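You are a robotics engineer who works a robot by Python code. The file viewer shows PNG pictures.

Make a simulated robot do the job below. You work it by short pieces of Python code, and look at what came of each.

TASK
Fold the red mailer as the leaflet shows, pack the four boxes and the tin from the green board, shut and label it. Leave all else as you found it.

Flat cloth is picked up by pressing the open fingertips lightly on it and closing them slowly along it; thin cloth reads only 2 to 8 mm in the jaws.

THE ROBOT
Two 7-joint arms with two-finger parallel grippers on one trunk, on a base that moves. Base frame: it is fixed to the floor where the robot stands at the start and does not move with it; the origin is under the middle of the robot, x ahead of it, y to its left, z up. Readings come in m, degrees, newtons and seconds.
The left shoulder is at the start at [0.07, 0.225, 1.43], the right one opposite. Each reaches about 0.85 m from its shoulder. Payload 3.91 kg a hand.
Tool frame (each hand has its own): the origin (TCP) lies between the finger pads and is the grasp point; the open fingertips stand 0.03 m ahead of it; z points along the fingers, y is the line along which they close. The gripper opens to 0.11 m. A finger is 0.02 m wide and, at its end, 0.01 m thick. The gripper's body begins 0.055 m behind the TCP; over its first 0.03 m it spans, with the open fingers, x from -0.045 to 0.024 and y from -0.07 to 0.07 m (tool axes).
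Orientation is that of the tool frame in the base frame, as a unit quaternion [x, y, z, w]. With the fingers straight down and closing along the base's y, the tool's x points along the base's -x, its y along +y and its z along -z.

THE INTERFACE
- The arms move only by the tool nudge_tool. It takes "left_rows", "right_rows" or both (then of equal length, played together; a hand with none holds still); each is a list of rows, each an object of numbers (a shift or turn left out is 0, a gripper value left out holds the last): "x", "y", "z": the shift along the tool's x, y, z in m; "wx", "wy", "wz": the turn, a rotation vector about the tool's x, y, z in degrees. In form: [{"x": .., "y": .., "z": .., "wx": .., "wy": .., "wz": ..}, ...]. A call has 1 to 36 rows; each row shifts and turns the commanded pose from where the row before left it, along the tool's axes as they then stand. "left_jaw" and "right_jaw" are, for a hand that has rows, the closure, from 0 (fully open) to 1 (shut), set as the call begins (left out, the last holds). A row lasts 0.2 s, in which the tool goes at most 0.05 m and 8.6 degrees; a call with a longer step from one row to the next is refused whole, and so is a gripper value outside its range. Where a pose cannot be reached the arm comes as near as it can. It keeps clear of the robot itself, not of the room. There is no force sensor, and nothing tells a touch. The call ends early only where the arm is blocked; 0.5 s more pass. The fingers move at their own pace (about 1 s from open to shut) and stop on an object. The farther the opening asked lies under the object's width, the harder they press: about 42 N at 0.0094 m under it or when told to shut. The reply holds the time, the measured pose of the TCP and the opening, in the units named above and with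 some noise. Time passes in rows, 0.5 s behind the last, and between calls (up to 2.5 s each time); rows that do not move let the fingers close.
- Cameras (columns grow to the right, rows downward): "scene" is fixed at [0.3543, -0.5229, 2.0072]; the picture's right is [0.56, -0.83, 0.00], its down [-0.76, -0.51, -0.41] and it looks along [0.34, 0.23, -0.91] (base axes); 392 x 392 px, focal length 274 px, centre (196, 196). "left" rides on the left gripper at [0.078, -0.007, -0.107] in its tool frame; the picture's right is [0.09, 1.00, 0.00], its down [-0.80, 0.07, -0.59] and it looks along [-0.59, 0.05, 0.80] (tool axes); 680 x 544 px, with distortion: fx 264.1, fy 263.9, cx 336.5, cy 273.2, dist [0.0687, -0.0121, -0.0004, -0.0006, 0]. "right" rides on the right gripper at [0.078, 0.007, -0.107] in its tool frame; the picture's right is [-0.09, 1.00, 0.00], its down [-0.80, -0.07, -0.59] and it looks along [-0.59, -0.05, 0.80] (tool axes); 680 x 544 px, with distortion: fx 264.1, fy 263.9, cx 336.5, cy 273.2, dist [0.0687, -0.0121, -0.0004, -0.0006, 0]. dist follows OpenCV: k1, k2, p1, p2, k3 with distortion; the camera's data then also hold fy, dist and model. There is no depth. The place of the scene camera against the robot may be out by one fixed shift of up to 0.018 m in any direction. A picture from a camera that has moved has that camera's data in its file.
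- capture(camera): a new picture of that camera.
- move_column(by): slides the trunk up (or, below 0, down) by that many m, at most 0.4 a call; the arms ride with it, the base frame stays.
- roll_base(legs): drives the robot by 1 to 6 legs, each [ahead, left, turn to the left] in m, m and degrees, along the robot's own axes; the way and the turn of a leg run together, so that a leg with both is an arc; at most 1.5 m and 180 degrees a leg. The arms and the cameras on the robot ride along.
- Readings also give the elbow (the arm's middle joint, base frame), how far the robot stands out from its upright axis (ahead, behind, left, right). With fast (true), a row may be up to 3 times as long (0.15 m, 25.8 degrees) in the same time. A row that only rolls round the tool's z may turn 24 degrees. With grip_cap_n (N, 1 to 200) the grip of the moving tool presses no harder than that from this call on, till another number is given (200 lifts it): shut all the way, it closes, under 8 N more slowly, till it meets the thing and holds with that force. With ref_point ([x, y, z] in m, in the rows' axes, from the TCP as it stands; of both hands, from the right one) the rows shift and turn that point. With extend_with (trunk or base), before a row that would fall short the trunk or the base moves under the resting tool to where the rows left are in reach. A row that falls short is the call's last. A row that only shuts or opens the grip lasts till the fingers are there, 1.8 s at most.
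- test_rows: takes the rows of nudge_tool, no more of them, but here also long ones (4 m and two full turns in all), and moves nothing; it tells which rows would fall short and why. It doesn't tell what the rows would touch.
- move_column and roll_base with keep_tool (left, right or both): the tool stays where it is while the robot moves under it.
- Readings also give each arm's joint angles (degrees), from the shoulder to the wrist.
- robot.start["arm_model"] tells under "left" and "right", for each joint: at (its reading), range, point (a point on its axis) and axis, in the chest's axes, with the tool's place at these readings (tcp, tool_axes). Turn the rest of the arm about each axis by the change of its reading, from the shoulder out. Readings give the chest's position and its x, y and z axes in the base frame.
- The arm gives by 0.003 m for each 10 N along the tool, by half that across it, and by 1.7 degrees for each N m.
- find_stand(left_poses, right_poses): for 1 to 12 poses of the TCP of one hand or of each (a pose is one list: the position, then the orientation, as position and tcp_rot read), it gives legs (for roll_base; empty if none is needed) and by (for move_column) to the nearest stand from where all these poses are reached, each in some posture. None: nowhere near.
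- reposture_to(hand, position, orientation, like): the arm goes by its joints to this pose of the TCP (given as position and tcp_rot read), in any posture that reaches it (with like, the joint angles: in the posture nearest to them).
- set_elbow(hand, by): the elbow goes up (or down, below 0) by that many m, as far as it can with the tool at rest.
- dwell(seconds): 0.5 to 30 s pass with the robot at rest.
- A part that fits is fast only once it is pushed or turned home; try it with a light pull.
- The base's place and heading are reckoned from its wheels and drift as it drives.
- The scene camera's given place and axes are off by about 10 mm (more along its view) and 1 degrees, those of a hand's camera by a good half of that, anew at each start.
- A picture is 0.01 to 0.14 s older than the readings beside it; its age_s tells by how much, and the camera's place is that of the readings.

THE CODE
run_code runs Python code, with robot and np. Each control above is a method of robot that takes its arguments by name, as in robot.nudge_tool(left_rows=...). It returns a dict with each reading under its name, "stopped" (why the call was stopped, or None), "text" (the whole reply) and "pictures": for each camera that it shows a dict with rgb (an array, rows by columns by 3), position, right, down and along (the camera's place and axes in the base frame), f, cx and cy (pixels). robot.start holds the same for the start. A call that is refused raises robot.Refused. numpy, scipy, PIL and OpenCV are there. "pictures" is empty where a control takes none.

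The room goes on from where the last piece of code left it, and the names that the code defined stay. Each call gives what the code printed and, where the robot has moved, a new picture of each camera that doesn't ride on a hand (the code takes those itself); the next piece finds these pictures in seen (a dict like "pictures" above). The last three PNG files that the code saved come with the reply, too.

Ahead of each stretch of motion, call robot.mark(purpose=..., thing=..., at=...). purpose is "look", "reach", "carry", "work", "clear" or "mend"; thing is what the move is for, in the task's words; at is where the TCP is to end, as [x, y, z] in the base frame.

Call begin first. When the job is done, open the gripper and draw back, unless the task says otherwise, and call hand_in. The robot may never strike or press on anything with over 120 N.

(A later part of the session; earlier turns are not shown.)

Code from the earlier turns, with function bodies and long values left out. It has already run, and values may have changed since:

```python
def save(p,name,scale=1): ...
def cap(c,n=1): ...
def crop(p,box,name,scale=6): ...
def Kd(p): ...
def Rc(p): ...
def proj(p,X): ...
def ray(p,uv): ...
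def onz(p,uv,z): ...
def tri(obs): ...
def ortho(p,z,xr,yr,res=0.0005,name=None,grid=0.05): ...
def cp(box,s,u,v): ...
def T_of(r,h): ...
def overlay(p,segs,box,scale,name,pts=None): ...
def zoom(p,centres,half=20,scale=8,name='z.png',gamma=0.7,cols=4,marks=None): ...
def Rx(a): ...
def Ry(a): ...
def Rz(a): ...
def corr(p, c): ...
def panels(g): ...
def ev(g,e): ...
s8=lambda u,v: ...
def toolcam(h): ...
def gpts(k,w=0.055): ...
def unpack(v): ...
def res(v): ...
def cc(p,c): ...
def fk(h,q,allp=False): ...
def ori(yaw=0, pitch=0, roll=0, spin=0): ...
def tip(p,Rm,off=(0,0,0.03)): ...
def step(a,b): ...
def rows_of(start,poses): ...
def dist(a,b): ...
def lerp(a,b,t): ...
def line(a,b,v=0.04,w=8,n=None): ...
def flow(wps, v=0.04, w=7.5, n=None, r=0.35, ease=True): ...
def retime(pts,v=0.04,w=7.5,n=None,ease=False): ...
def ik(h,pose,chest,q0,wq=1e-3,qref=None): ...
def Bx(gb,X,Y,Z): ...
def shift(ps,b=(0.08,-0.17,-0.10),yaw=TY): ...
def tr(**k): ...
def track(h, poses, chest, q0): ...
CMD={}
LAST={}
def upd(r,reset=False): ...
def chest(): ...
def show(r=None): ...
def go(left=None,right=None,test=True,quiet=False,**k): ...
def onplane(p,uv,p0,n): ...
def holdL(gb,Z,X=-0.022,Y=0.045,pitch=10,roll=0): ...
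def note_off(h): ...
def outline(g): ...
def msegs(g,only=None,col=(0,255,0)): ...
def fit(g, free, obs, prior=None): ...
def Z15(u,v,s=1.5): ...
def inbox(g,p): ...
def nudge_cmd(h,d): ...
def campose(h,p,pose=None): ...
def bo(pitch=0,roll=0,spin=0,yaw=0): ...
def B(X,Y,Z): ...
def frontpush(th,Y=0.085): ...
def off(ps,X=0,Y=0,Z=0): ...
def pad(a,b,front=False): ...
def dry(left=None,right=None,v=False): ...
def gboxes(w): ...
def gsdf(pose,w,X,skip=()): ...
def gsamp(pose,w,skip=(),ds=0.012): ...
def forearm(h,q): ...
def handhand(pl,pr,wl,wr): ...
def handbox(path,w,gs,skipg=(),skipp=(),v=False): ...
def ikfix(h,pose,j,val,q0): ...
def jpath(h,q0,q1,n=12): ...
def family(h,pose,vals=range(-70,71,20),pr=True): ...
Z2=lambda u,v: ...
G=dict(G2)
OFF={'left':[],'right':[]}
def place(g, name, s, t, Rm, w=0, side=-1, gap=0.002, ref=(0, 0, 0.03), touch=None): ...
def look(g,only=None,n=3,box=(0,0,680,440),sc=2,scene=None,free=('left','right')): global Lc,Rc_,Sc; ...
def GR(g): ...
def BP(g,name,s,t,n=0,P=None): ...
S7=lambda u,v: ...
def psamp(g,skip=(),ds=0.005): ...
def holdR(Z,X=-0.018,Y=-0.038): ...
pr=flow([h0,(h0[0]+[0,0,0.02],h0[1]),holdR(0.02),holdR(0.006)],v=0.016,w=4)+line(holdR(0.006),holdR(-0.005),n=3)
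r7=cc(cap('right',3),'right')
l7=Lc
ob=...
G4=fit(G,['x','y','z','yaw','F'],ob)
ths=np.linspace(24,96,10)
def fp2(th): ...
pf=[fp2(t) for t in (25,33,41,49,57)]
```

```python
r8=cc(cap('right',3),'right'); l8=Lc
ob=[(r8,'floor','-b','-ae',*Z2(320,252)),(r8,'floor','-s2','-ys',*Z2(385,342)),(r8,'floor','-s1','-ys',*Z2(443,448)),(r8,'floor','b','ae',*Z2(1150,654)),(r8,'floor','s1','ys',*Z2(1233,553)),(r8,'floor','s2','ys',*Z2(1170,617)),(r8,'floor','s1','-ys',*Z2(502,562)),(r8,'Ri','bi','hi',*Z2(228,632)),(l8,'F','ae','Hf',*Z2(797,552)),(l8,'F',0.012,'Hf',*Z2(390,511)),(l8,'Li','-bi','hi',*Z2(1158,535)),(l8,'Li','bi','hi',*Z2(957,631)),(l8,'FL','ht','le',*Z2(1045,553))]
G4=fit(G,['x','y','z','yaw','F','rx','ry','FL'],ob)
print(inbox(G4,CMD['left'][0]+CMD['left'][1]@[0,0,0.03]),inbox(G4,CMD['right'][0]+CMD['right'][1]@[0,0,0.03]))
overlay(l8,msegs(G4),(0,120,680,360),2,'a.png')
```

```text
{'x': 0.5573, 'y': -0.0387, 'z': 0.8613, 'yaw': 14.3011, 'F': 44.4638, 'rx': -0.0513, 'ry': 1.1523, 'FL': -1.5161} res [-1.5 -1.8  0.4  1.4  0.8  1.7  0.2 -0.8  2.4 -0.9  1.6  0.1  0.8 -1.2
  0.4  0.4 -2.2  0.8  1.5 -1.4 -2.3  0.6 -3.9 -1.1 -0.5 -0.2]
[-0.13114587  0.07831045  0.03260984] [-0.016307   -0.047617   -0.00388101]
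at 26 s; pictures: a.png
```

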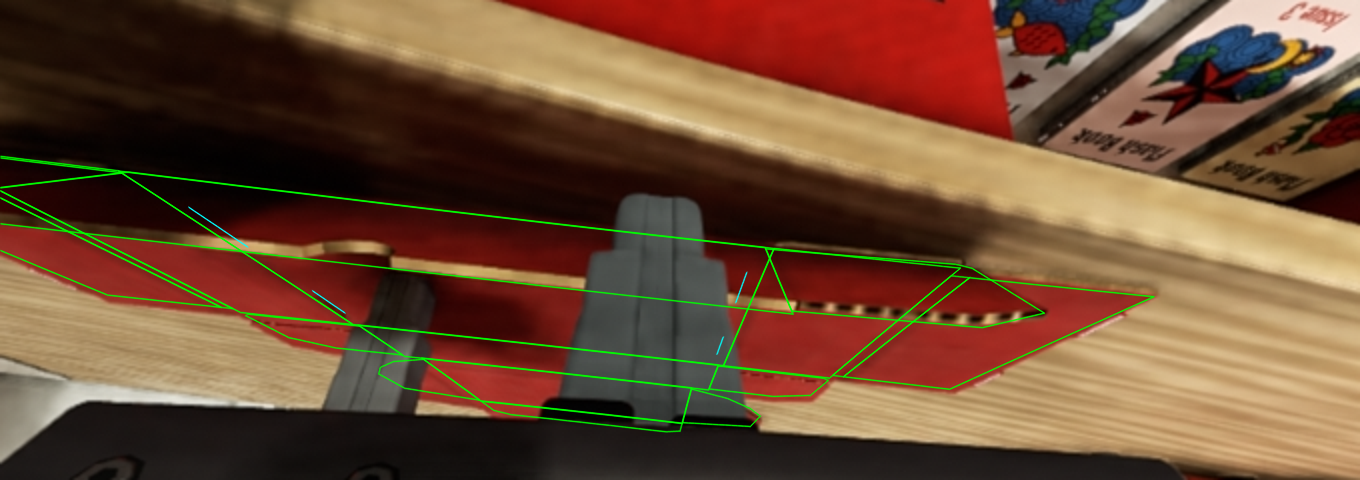

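```python
G.update(x=G4['x'],y=G4['y'],yaw=G4['yaw'],z=0.8615)
TH=0.003
def pinch(g,name,s,t,ang_,cam,back=0):
    # hand along the panel: the wrist lies in direction ang_ (0: the panel's 'out', 90: its 'along'); cam=+1/-1 picks the camera's side
    o,al,ou,nn=[GR(g)@v for v in panels(g)[name]]
    a=np.radians(ang_); d=np.cos(a)*ou+np.sin(a)*al; x=cam*(-np.sin(a)*ou+np.cos(a)*al); z=-d
    return (BP(g,name,s,t,-TH/2)+back*d,np.c_[x,np.cross(z,x),z])
def fpin(th,back=0): return pinch(dict(G,F=th),'F',0.055,0.045,25,1,back)
c0=CMD['left']; pre=fpin(30,0.068)
mid=lerp(c0,pre,0.3); mid=(c0[0]+Rz(G['yaw'])@np.array([-0.033,0.004,-0.003]),mid[1])
pl=flow([c0,mid,pre],v=0.02,w=8)
dry(pl,v=True); handbox(pl,0.06,dict(G,F=30),v=True)
pf=line(pre,fpin(30),0.02)+[fpin(t) for t in np.arange(37,116,7)]
dry(pl+pf); handbox(pf[3:],0.003,[dict(G,F=t) for t in np.r_[30,np.arange(37,116,7)]],skipg=('tip','fin'))
```

```text
every row is in reach
left 14 end [  14.   59. -106.  120.   69.  -20.  -45.    0.] min [  -7.   47. -106.  120.   51.  -67.  -45.    0.] max [ 14.  59. -63. 130.  82. -20.  29.   0.]
[[  -7.   48.  -63.  130.   51.  -67.   29.    0.]
 [   3.   49.  -79.  129.   66.  -64.   17.    0.]
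 [   6.   48.  -87.  128.   76.  -60.    5.    0.]
 [   6.   47.  -90.  128.   80.  -55.   -3.    0.]
 [   6.   48.  -92.  127.   82.  -50.  -10.    0.]
 [   6.   48.  -94.  126.   82.  -46.  -15.    0.]
 [   7.   49.  -96.  125.   81.  -42.  -19.    0.]
 [   8.   50.  -98.  124.   80.  -38.  -24.    0.]
 [   9.   52. -100.  123.   78.  -34.  -28.    0.]
 [  10.   53. -101.  122.   76.  -31.  -32.    0.]
 [  11.   55. -103.  122.   74.  -27.  -36.    0.]
 [  12.   56. -104.  121.   72.  -24.  -40.    0.]
 [  14.   58. -105.  120.   70.  -21.  -44.    0.]
 [  14.   59. -106.  120.   69.  -20.  -45.    0.]]
   (-0.002, 0, 'tip', 'F', 9, 'fin')
   (0.002, 1, 'tip', 'F', 9, 'fin')
   (0.007, 2, 'tip', 'F', 9, 'fin')
   (0.01, 3, 'tip', 'F', 9, 'fin')
   (0.011, 4, 'tip', 'F', 9, 'fin')
   (0.012, 5, 'tip', 'F', 9, 'fin')
   (0.013, 6, 'tip', 'F', 9, 'fin')
   (0.015, 7, 'tip', 'F', 9, 'fin')
   (0.018, 8, 'tip', 'F', 9, 'fin')
   (0.021, 9, 'tip', 'F', 9, 'fin')
   (0.024, 10, 'tip', 'F', 9, 'fin')
   (0.027, 11, 'tip', 'F', 9, 'fin')
   (0.029, 12, 'tip', 'F', 9, 'fin')
   (0.03, 13, 'tip', 'F', 9, 'fin')
box (-0.002, 0, 'tip', 'F') table (9, 0, 'fin')
every row is in reach
left 30 end [ 55.  44. -78.  83. -72.  12.  49.   0.] min [  -7.   44. -106.   83.  -72.  -67.  -45.    0.] max [ 55.  65. -63. 130.  82.  12.  51.   0.]
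box (0.016, 0, 'car', 'F') table (0.007, 0, 'fin')
at 26 s; pictures: scene
```

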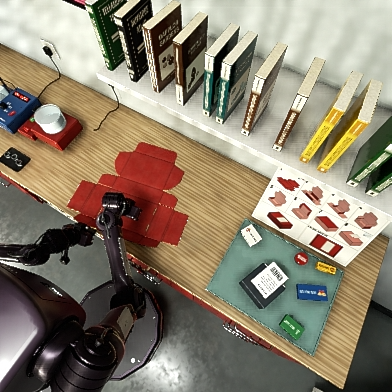

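```python
pre=fpin(30,0.056)
mid=(c0[0]+Rz(G['yaw'])@np.array([-0.03,0.004,-0.002]),lerp(c0,pre,0.3)[1])
pl=flow([c0,mid,pre],v=0.02,w=8.3)
robot.mark(purpose='reach',thing='red mailer, front wall',at=fpin(30)[0].tolist())
r=go(pl,left_jaw=0.5); note_off('left')
look(dict(G,F=30),['F','FL','FR','floor'],free=('left',))
```

```text
EXTRA ["left joints allow a turn about the tool's z of: [130.0, -260.0]"]
left pos [ 0.3824 -0.0037  0.9092] meas-cmd mm [ 0.8 -1.4  1.1] deg [ 0.  -0.1  0. ] w 0.0544 q [ -4  58 -83 120  58 -16 -48]
right pos [ 0.552  -0.0831  0.8939] meas-cmd mm [3.6 3.  7. ] deg [ 0.7 -0.7  0.2] w 0.0001 q [ 21  -7 -50  75  26 -92  14]
t 29.0 stopped None base [0.0785, -0.167, 2.9] chest [0.0813, -0.1647, 1.3394]
at 29 s; pictures: scene, a.png, b.png
```

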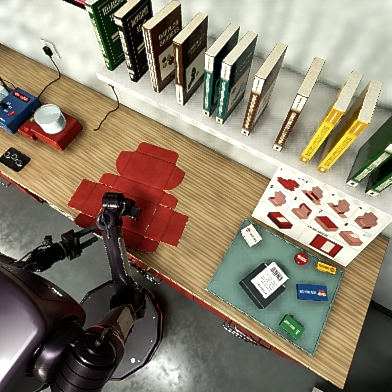

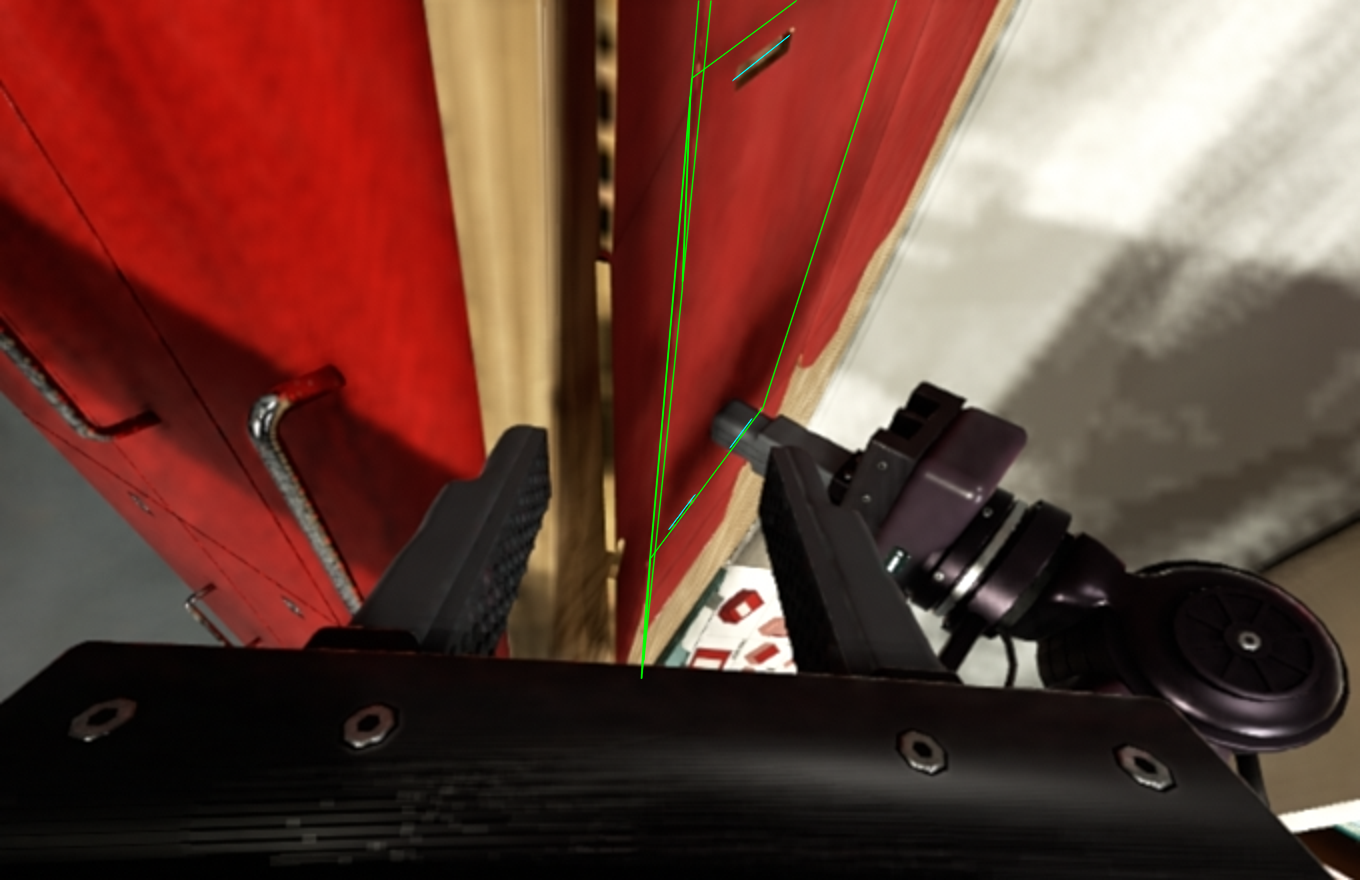

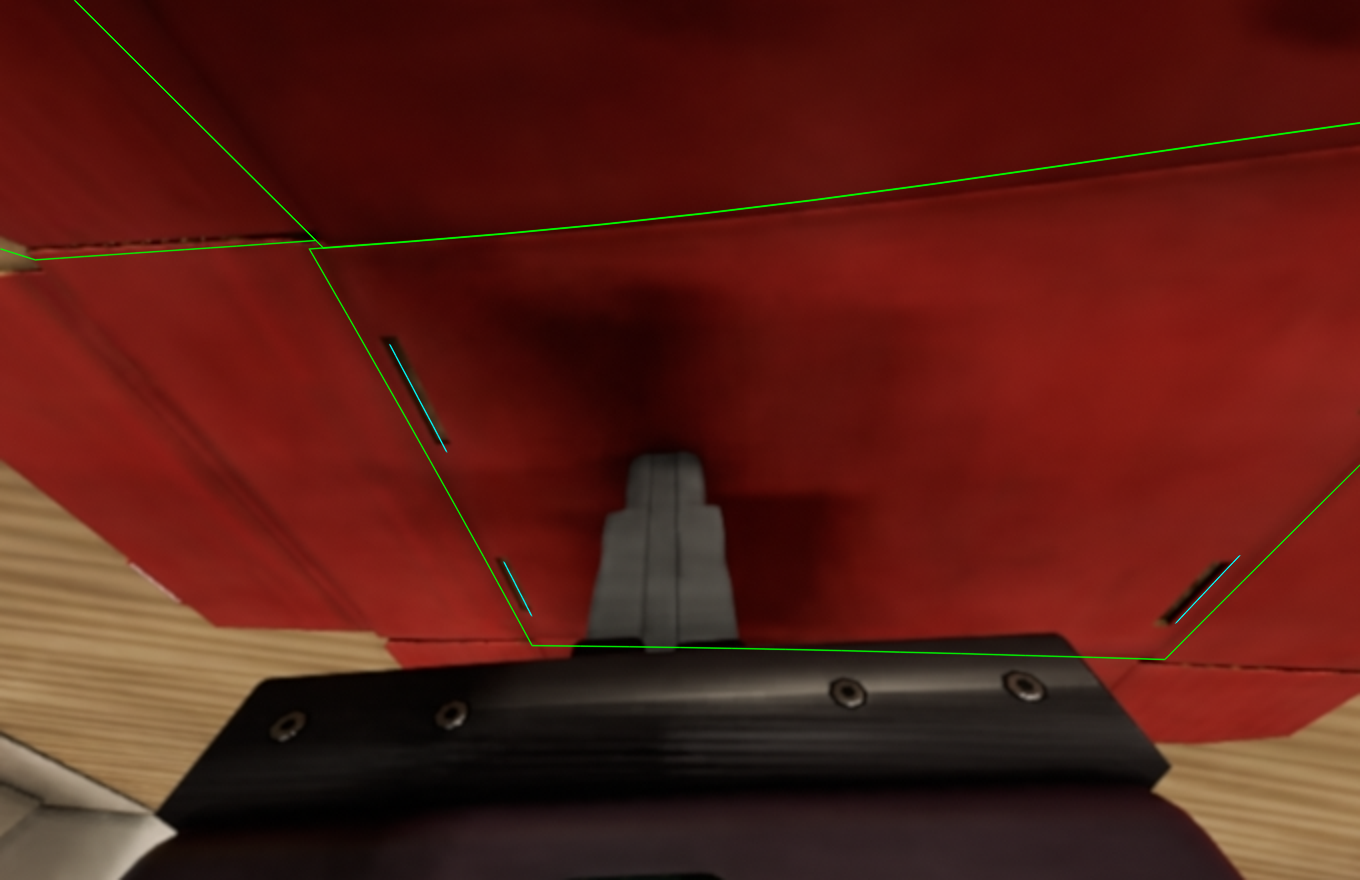

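```python
r9=cc(cap('right',3),'right'); l9=Lc
ob=[(r9,'floor','-s2','-ys',*Z2(388,338)),(r9,'floor','-s1','-ys',*Z2(443,444)),(r9,'floor','b','ae',*Z2(1140,662)),(r9,'floor','s1','ys',*Z2(1228,563)),(r9,'floor','s2','ys',*Z2(1163,624)),(r9,'floor','s1','-ys',*Z2(499,559)),(r9,'Ri','bi','hi',*Z2(215,626)),(l9,'F','ae','Hf',*Z2(611,262)),(l9,'floor','-s2','ys',*Z2(736,86)),(l9,'floor','-s1','ys',*Z2(792,33)),(l9,'F',0.012,'Hf',*Z2(616,552))]
G4=fit(G,['x','y','z','yaw','F'],ob)
def gsegs(pose,w,col=(0,255,255)):
    S=[]
    for n,lo,hi in gboxes(w):
        V=np.array([[x,y,z] for x in (lo[0],hi[0]) for y in (lo[1],hi[1]) for z in (lo[2],hi[2])])@pose[1].T+pose[0]
        for i in range(8):
            for b in (1,2,4):
                if not i&b: S.append((V[i],V[i|b],col))
    return S
overlay(l9,msegs(G4,['F','floor','FL'])+gsegs(T_of(LAST,'right'),0),(280,100,680,420),3.2,'a.png')
```

```text
{'x': 0.5578, 'y': -0.0399, 'z': 0.8614, 'yaw': 13.3303, 'F': 18.0232} res [-1.7 -0.6 -1.   1.1  0.6 -0.3 -0.5 -1.6  0.3  0.9 -0.7 -0.5  0.1  2.
  0.2  0.7 -0.2 -3.9 -0.4  1.7 -0.1 -2.4]
at 29 s; pictures: a.png
```

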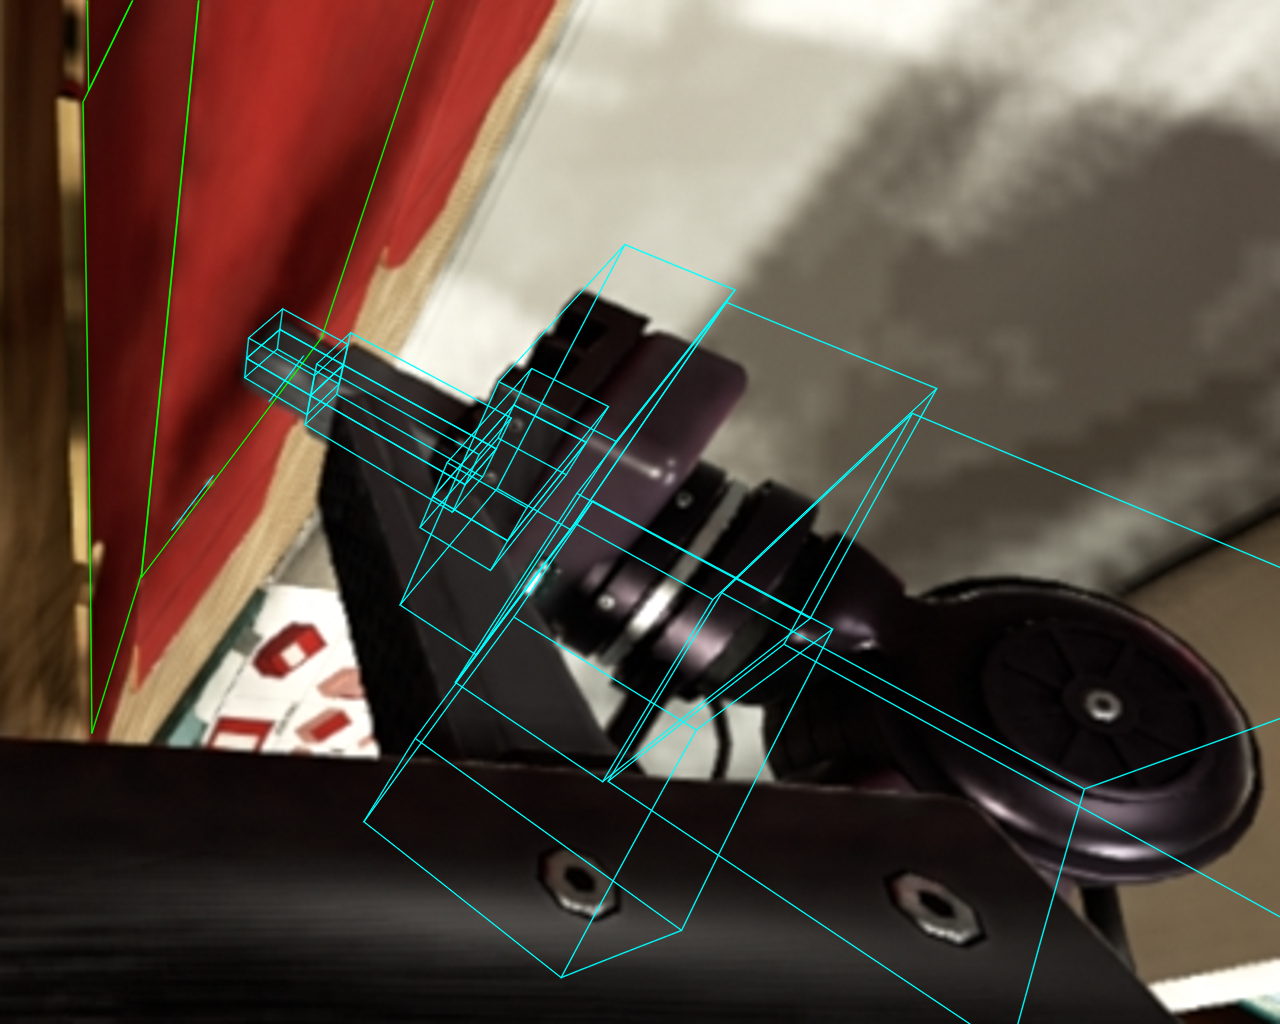

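```python
def gboxes(w):
    h=w/2; Bs=[]
    for s in (1,-1):
        Bs.append(('tip',(-0.0095,0.0095),sorted((s*h,s*(h+0.009))),(0.003,0.03)))
        Bs.append(('fin',(-0.0095,0.0095),sorted((s*h,s*(h+0.014))),(-0.055,0.003)))
        Bs.append(('car',(-0.022,0.02),sorted((s*h,s*(h+0.017))),(-0.07,-0.046)))
    Bs+=[('body',(-0.045,0.024),(-0.054,0.054),(-0.10,-0.055)),('rear',(-0.031,0.031),(-0.031,0.031),(-0.15,-0.10)),('cam',(0.02,0.10),(-0.022,0.022),(-0.14,-0.088)),('wrist',(-0.038,0.038),(-0.04,0.04),(-0.228,-0.15))]
    return [(n,np.array([x[0],y[0],z[0]]),np.array([x[1],y[1],z[1]])) for n,x,y,z in Bs]
print(np.round(np.array(OFF['left'])*1000,1))
nudge_cmd('left',np.mean(OFF['left'],0)*np.array([1,1,0])); OFF={'left':[],'right':[]}
G.update(x=G4['x'],y=G4['y'],yaw=G4['yaw'],z=0.8615)
def fpin(th,back=0,t=0.067,s=0.062,n=0):
    g=dict(G,F=th); ps=pinch(g,'F',s,t,25,1,back); return (ps[0]+n*(GR(g)@panels(g)['F'][3]),ps[1])
pl=flow([CMD['left'],fpin(18,0.037,n=0.0005),fpin(18.5,0.018,n=0.001)],v=0.008,w=3)+line(fpin(18.5,0.018,n=0.001),fpin(21.5,0,n=0.003),0.007)
dry(pl); handbox(pl,0.014,dict(G,F=18),v=True)
for p in pl:
    X,N=gsamp(p,0.014); on=X[:,0]>0.413-0.046*X[:,1]; print(round(X[on,2].min()-0.8585,4) if on.any() else None,end=' ')
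```

```text
[[-1.4  0.9 -0.9]
 [-1.3 -0.6 -0.6]
 [-0.3  0.7 -1.7]
 [ 0.8 -1.4  1.1]]
every row is in reach
left 10 end [ -2.  50. -82. 108.  60.  -9. -49.   0.] min [ -6.  50. -84. 107.  59. -14. -52.   0.] max [ -2.  57. -82. 118.  65.  -3. -49.   0.]
   (0.002, 0, 'tip', 'F', 9, 'fin')
   (0.002, 1, 'tip', 'F', 9, 'fin')
   (0.004, 2, 'tip', 'F', 9, 'fin')
   (0.007, 3, 'tip', 'F', 9, 'fin')
   (0.006, 4, 'tip', 'F', 9, 'fin')
   (0.007, 5, 'tip', 'F', 9, 'fin')
   (0.007, 6, 'tip', 'F', 9, 'fin')
   (0.005, 7, 'tip', 'F', 9, 'fin')
   (0.003, 8, 'tip', 'F', 0.046, 'fin')
   (0.001, 9, 'tip', 'F', 0.032, 'fin')
box (0.001, 9, 'tip', 'F') table (0.032, 9, 'fin')
0.0465 None None None 0.0368 0.0131 0.0039 0.0035 0.003 0.0026
at 29 s; pictures: scene
```

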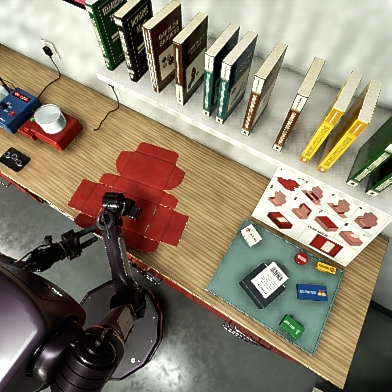

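```python
def rear(g,beta=40,back=0,s=0.05,t=0.058): return pinch(g,'BR',s,t,beta,1,back)
def lowest(ps,w): 
    X,N=gsamp(ps,w); return X[:,2].min()
for yaw,rx,xc,yc in ((-25,-12,0.50,-0.06),(-10,-12,0.48,-0.08),(-25,-25,0.50,-0.06),(-40,-12,0.50,-0.06),(3,-25,0.465,-0.10)):
    g=dict(G,x=xc,y=yc,yaw=yaw,rx=rx,z=0.8615+0.26*np.sin(np.radians(-rx))+0.004,F=90)
    ps=rear(g); print('yaw',yaw,'rx',rx,'tcp',ps[0].round(3),'z',ps[1][:,2].round(2),'x',ps[1][:,0].round(2),'low',round(lowest(ps,0.03),3))
    family('right',ps,range(-60,61,30))
```

```text
yaw -25 rx -12 tcp [ 0.544 -0.268  0.954] z [-0.27  0.95 -0.16] x [ 0.96  0.25 -0.13] low 0.907
    [ 53.  40. -81.  59. -60.  66. -81.]
    [ 58.  44. -97.  67. -30.  70. -58.]
    [  64.   45. -112.   70.    0.   71.  -35.]
    [  67.   42. -125.   67.   30.   70.  -13.]
    [  68.   35. -137.   59.   60.   66.   10.]
yaw -10 rx -12 tcp [ 0.576 -0.269  0.954] z [-0.5   0.85 -0.16] x [ 0.86  0.49 -0.13] low 0.907
    [  66.    8. -137.   18.  -60.  115.  -96.]
    [  68.   24. -119.   40.  -30.   94.  -63.]
    [  67.   28. -119.   45.    0.   92.  -36.]
    [  61.   27. -117.   40.   30.   94.   -9.]
    [ 50.  16. -94.  18.  60. 115.  24.]
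yaw -25 rx -25 tcp [ 0.549 -0.257  1.047] z [-0.29  0.9  -0.32] x [ 0.94  0.2  -0.27] low 1.01
    [ 59.  50. -74.  81. -60.  52. -55.]
    [  77.   53. -104.   87.  -30.   59.  -36.]
    [  91.   50. -129.   88.    0.   61.  -17.]
yaw -40 rx -12 tcp [ 0.489 -0.272  0.954] z [-0.01  0.99 -0.16] x [ 0.99 -0.01 -0.13] low 0.907
    [ 12.  47. -33.  85. -60.  40. -76.]
    [ 27.  58. -63.  90. -30.  49. -58.]
    [ 50.  61. -99.  91.   0.  51. -40.]
    [  69.   55. -132.   90.   30.   49.  -22.]
yaw 3 rx -25 tcp [ 0.601 -0.251  1.047] z [-0.68  0.66 -0.32] x [ 0.73  0.62 -0.27] low 1.01
    [  88.   17. -135.   46.  -30.  100.  -52.]
    [  86.   23. -132.   50.    0.   97.  -24.]
    [  80.   24. -128.   46.   30.  100.    4.]
at 29 s; pictures: none, as the robot has not moved
```

```python
def rear(g,cam,beta,back=0,s=0.05,t=0.058): return pinch(g,'BR',s,t,beta,cam,back)
def backseq(yaw0=-35,yaw1=2.65,c0=(0.50,-0.06),c1=(0.463,-0.145),rx0=-12):
    gs=[]
    for th in np.arange(0,121,8):
        u=th/120; rx=rx0*max(0,1-th/80)
        gs.append(dict(G,x=c0[0]+(c1[0]-c0[0])*u,y=c0[1]+(c1[1]-c0[1])*u,yaw=yaw0+(yaw1-yaw0)*u,rx=rx,z=0.8635+0.26*np.sin(np.radians(-rx)),F=90,B=th))
    for th in (112,104,96,90): gs.append(dict(gs[-1],B=th))
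    for e in np.arange(8,113,8): gs.append(dict(gs[-1],BR=e))
    return gs
for cam,beta in ((1,40),(-1,45)):
    gs=backseq(); pr=[rear(g,cam,beta) for g in gs]; print('cam',cam)
    handbox(pr,0.003,gs,skipp=('BR',))
    for q0 in family('right',pr[0],(-30,0,30),pr=False):
        q=track('right',pr,chest(),q0); print('  start',q0.round(0),'mid',q[15].round(0),'end',q[-1].round(0),'err',q[:,7].max().round(0),'J2min',q[:,1].min().round(0))
```

```text
cam 1
box (0.0, 28, 'body', 'F') table (0.022, 15, 'body')
  start [ 40.  55. -76.  83. -30.  56. -58.] mid [  60.   66. -110.  100.   -1.   18. -166.    0.] end [  61.   24. -129.  107.   53.  -97.  -94.    0.] err 0.0 J2min 24.0
  start [  56.   56. -105.   84.    0.   58.  -38.] mid [  85.   56. -147.   99.   20.   17. -153.    0.] end [  63.   19. -135.  104.   72. -100. -106.    0.] err 0.0 J2min 19.0
  start [  69.   51. -130.   83.   30.   56.  -19.] mid [  85.   56. -147.   99.   20.   17. -153.    0.] end [  63.   19. -135.  104.   72. -100. -106.    0.] err 0.0 J2min 19.0
cam -1
box (-0.004, 33, 'cam', 'F') table (0.03, 15, 'cam')
  start [ 48.  53. -86.  79. -30.  61. 122.] mid [  70.   65. -122.  103.    2.   11.   17.    0.] end [  53.   30. -116.  109.   48.  -93.   81.    0.] err 0.0 J2min 30.0
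  start [  60.   53. -109.   81.    0.   63.  143.] mid [  87.   57. -147.  103.   16.   10.   26.    0.] end [  50.   34. -108.  111.   23.  -92.   99.    0.] err 0.0 J2min 34.0
  start [  69.   48. -130.   79.   30.   61.  163.] mid [  87.   57. -147.  103.   16.   10.   26.    0.] end [  50.   34. -108.  111.   23.  -92.   99.    0.] err 0.0 J2min 34.0
at 29 s; pictures: none, as the robot has not moved
```

```python
robot.mark(purpose='reach',thing='red mailer, front wall',at=pl[-1][0].tolist())
r=go(pl,left_jaw=0.87); note_off('left')
look(dict(G,F=20),['F','FL','FR','floor'],free=('left',))
```

```text
EXTRA ["left joints allow a turn about the tool's z of: [130.0, -260.0]"]
left pos [ 0.408  -0.0106  0.8876] meas-cmd mm [0.2 1.1 0.1] deg [ 0.3 -0.1 -0.2] w 0.0145 q [ -3  50 -82 108  60  -8 -50]
right pos [ 0.552  -0.0831  0.8939] meas-cmd mm [3.6 3.  7. ] deg [ 0.7 -0.7  0.2] w 0.0001 q [ 21  -7 -50  75  26 -92  14]
t 31.2 stopped None base [0.0785, -0.167, 2.9] chest [0.0811, -0.1648, 1.3394]
at 31 s; pictures: scene, a.png, b.png
```

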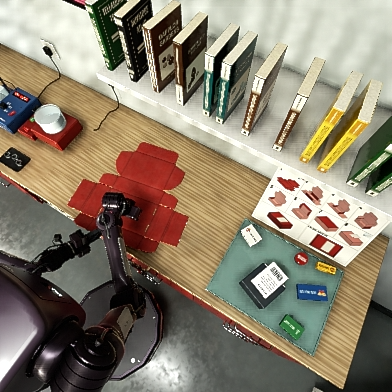

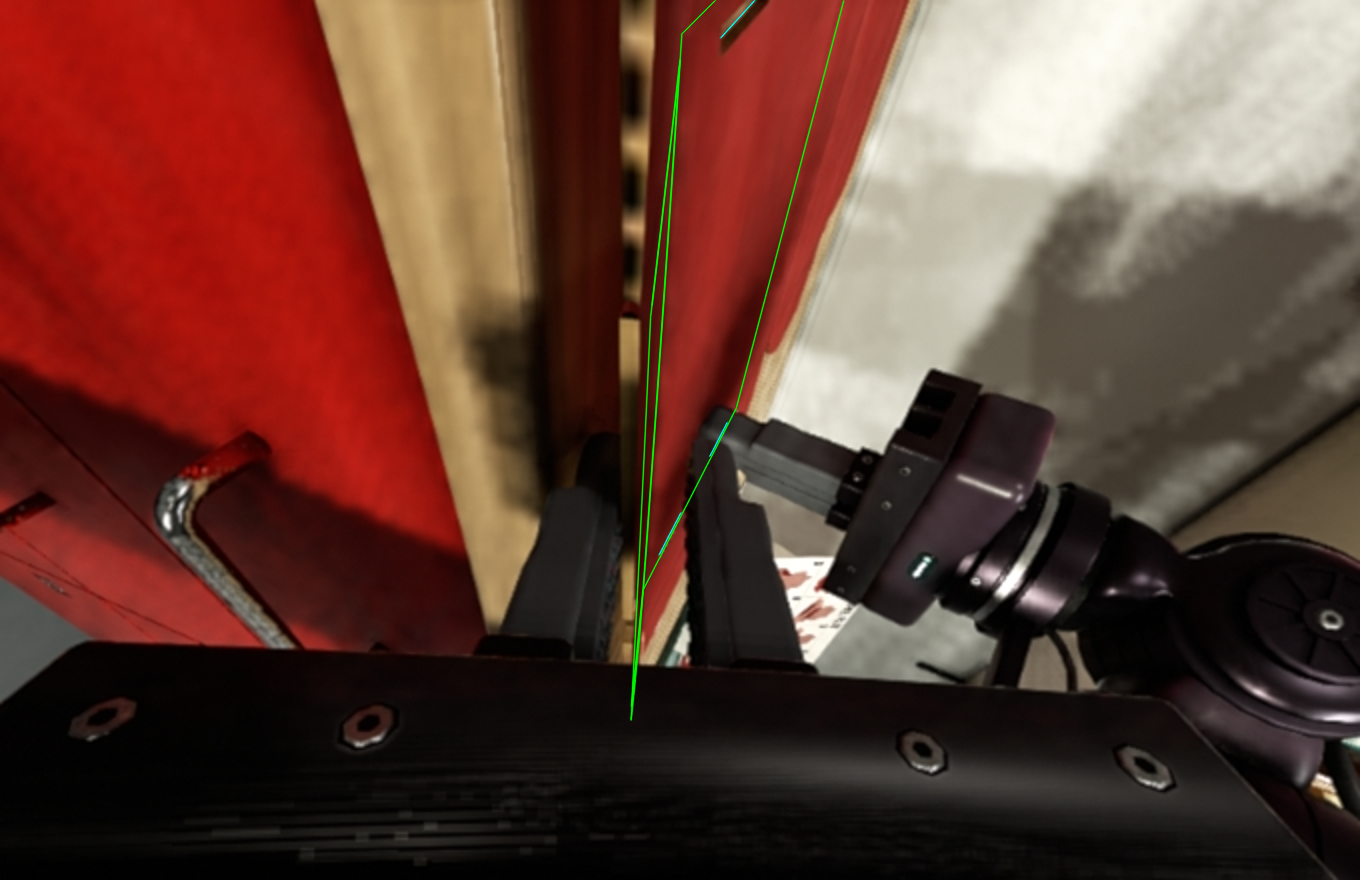

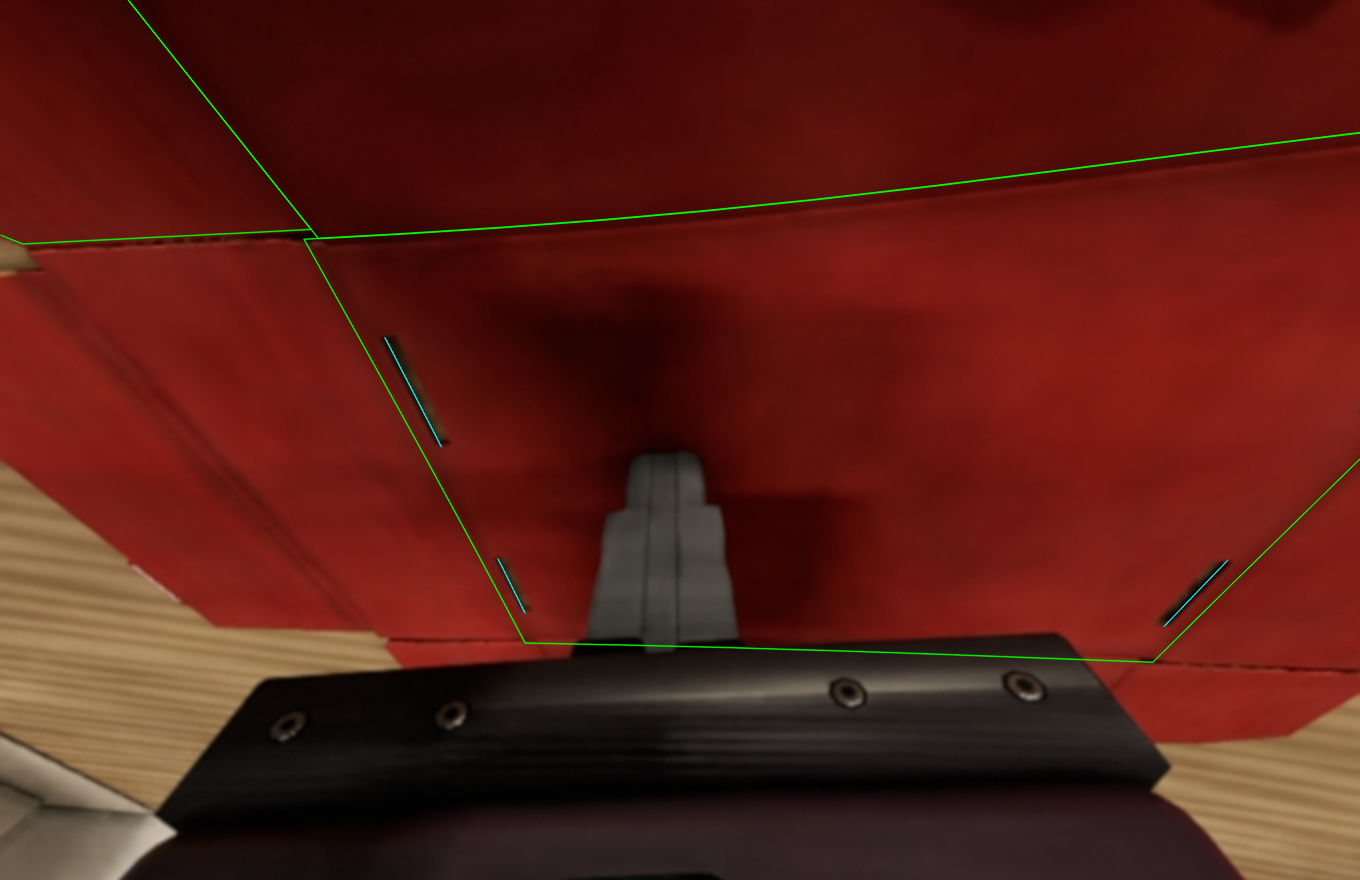

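```python
def up(ps,z): return (ps[0]+[0,0,z],ps[1])
h0=CMD['right']; Rn=(np.array([0.53,-0.37,1.03]),ori(-5,12,-10))
pr=[h0]*3+flow([h0,up(h0,0.05),Rn],v=0.035,w=6)
pl=line(CMD['left'],fpin(22,n=0.001),n=3)+[fpin(22,n=0.001)]*3+[up(fpin(t),0.001) for t in np.arange(29,86,7)]
dry(pl,pr); handhand(pl,pr,0.003,0)
robot.mark(purpose='work',thing='red mailer, front wall',at=pl[-1][0].tolist())
r=go(pl,pr,left_jaw=1.0); note_off('left'); OFF['right']=[]; note_off('right')
look(dict(G,F=85),['F','FL','FR','floor','B','R','Ri'],scene=(50,130,210,270))
```

```text
every row is in reach
left 15 end [ 30.  58. -55. 114. -58. -20.  43.   0.] min [ -3.  50. -81. 109. -58. -39. -49.   0.] max [ 30.  68. -55. 127.  59.  -9.  43.   0.]
right 15 end [   1.    5.   -5.  122.   35. -112.  -17.    0.] min [   1.   -8.  -50.   73.   26. -112.  -17.    0.] max [ 22.   9.  -5. 122.  35. -91.  14.   0.]
hands (np.float64(0.073), 0, 'body', 'cam')
EXTRA ["left joints allow a turn about the tool's z of: [220.0, -140.0]", "right joints allow a turn about the tool's z of: [20.0, -320.0]"]
left pos [ 4.616e-01 -4.000e-04  9.299e-01] meas-cmd mm [ 0.8 -1.3  0.8] deg [ 0.6 -0.3 -0. ] w 0.0026 q [ 30  59 -57 116 -57 -21  43]
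right pos [ 0.5306 -0.3729  1.0287] meas-cmd mm [ 0.6 -2.9 -1.3] deg [ 0.2 -0.2  0.2] w 0.0001 q [ 83  67 -94 120 -67 -13 149]
t 37.9 stopped None base [0.0785, -0.167, 2.9] chest [0.0853, -0.1691, 1.3423]
at 38 s; pictures: scene, a.png, b.png, s.png
```

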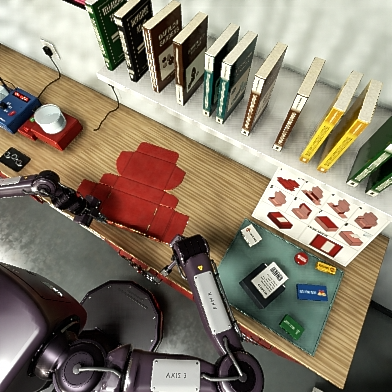

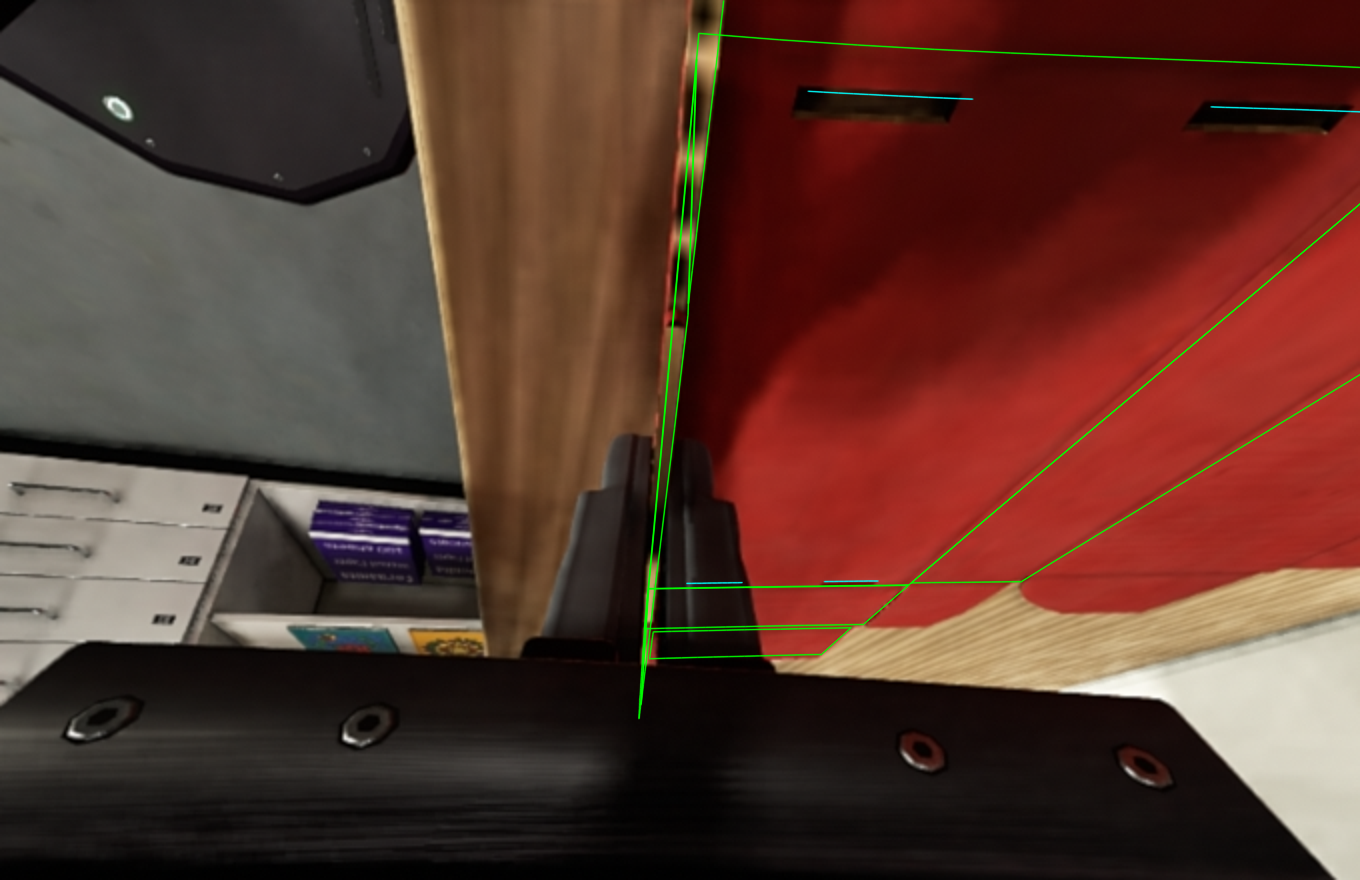

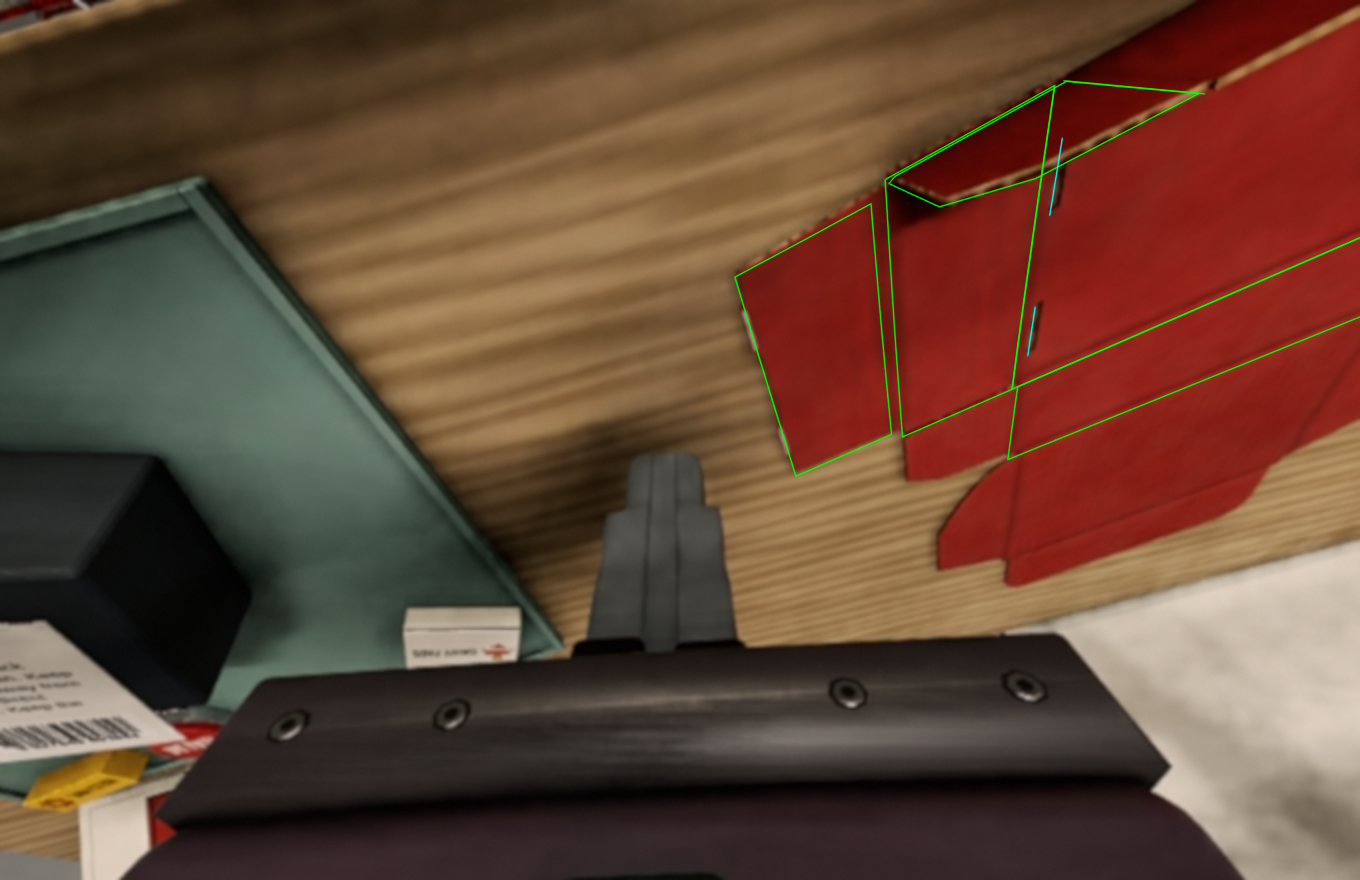

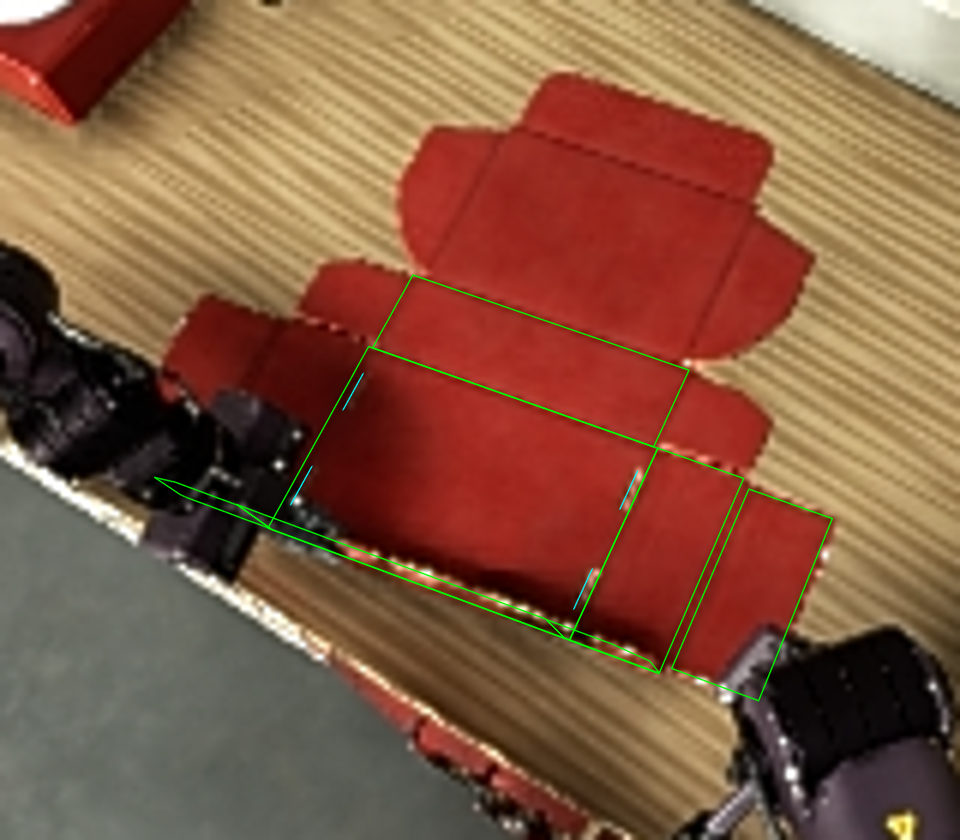

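```python
pl=[up(fpin(t),0.001) for t in (92,99,106,112,116,116,116,109,101,93,86)]
dry(pl)
robot.mark(purpose='work',thing='red mailer, front wall',at=pl[-1][0].tolist())
r=go(pl); note_off('left'); note_off('right')
r=go([pl[-1]]*2,left_jaw=0.8); note_off('left'); note_off('right')
look(dict(G,F=86),['F','FL','FR','floor','B','R','Ri'])
```

```text
every row is in reach
left 11 end [ 34.  60. -60. 114. -57. -18.  44.   0.] min [ 34.  42. -63.  78. -84. -18.  44.   0.] max [ 49.  60. -56. 114. -57.   7.  47.   0.]
EXTRA ["left joints allow a turn about the tool's z of: [220.0, -130.0]"]
left pos [ 4.626e-01 -3.000e-04  9.295e-01] meas-cmd mm [ 0.7 -1.5  0.3] deg [ 0.4 -0.2  0.1] w 0.0026 q [ 43  62 -72 116 -53 -17  47]
right pos [ 0.5303 -0.3728  1.0288] meas-cmd mm [ 0.3 -2.8 -1.2] deg [ 0.2 -0.2  0.2] w 0.0001 q [ 83  67 -93 120 -68 -13 149]
t 40.5 stopped None base [0.0785, -0.167, 2.9] chest [0.0836, -0.1685, 1.341]
EXTRA ["left joints allow a turn about the tool's z of: [220.0, -130.0]"]
left pos [4.621e-01 2.000e-04 9.293e-01] meas-cmd mm [ 0.2 -1.   0.1] deg [0.2 0.2 0. ] w 0.0227 q [ 43  62 -71 116 -53 -16  47]
right pos [ 0.5306 -0.3728  1.0287] meas-cmd mm [ 0.6 -2.8 -1.3] deg [ 0.2 -0.2  0.2] w 0.0001 q [ 83  67 -93 120 -68 -13 149]
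t 42.0 stopped None base [0.0785, -0.167, 2.9] chest [0.0849, -0.1676, 1.34]
at 42 s; pictures: scene, a.png, b.png
```

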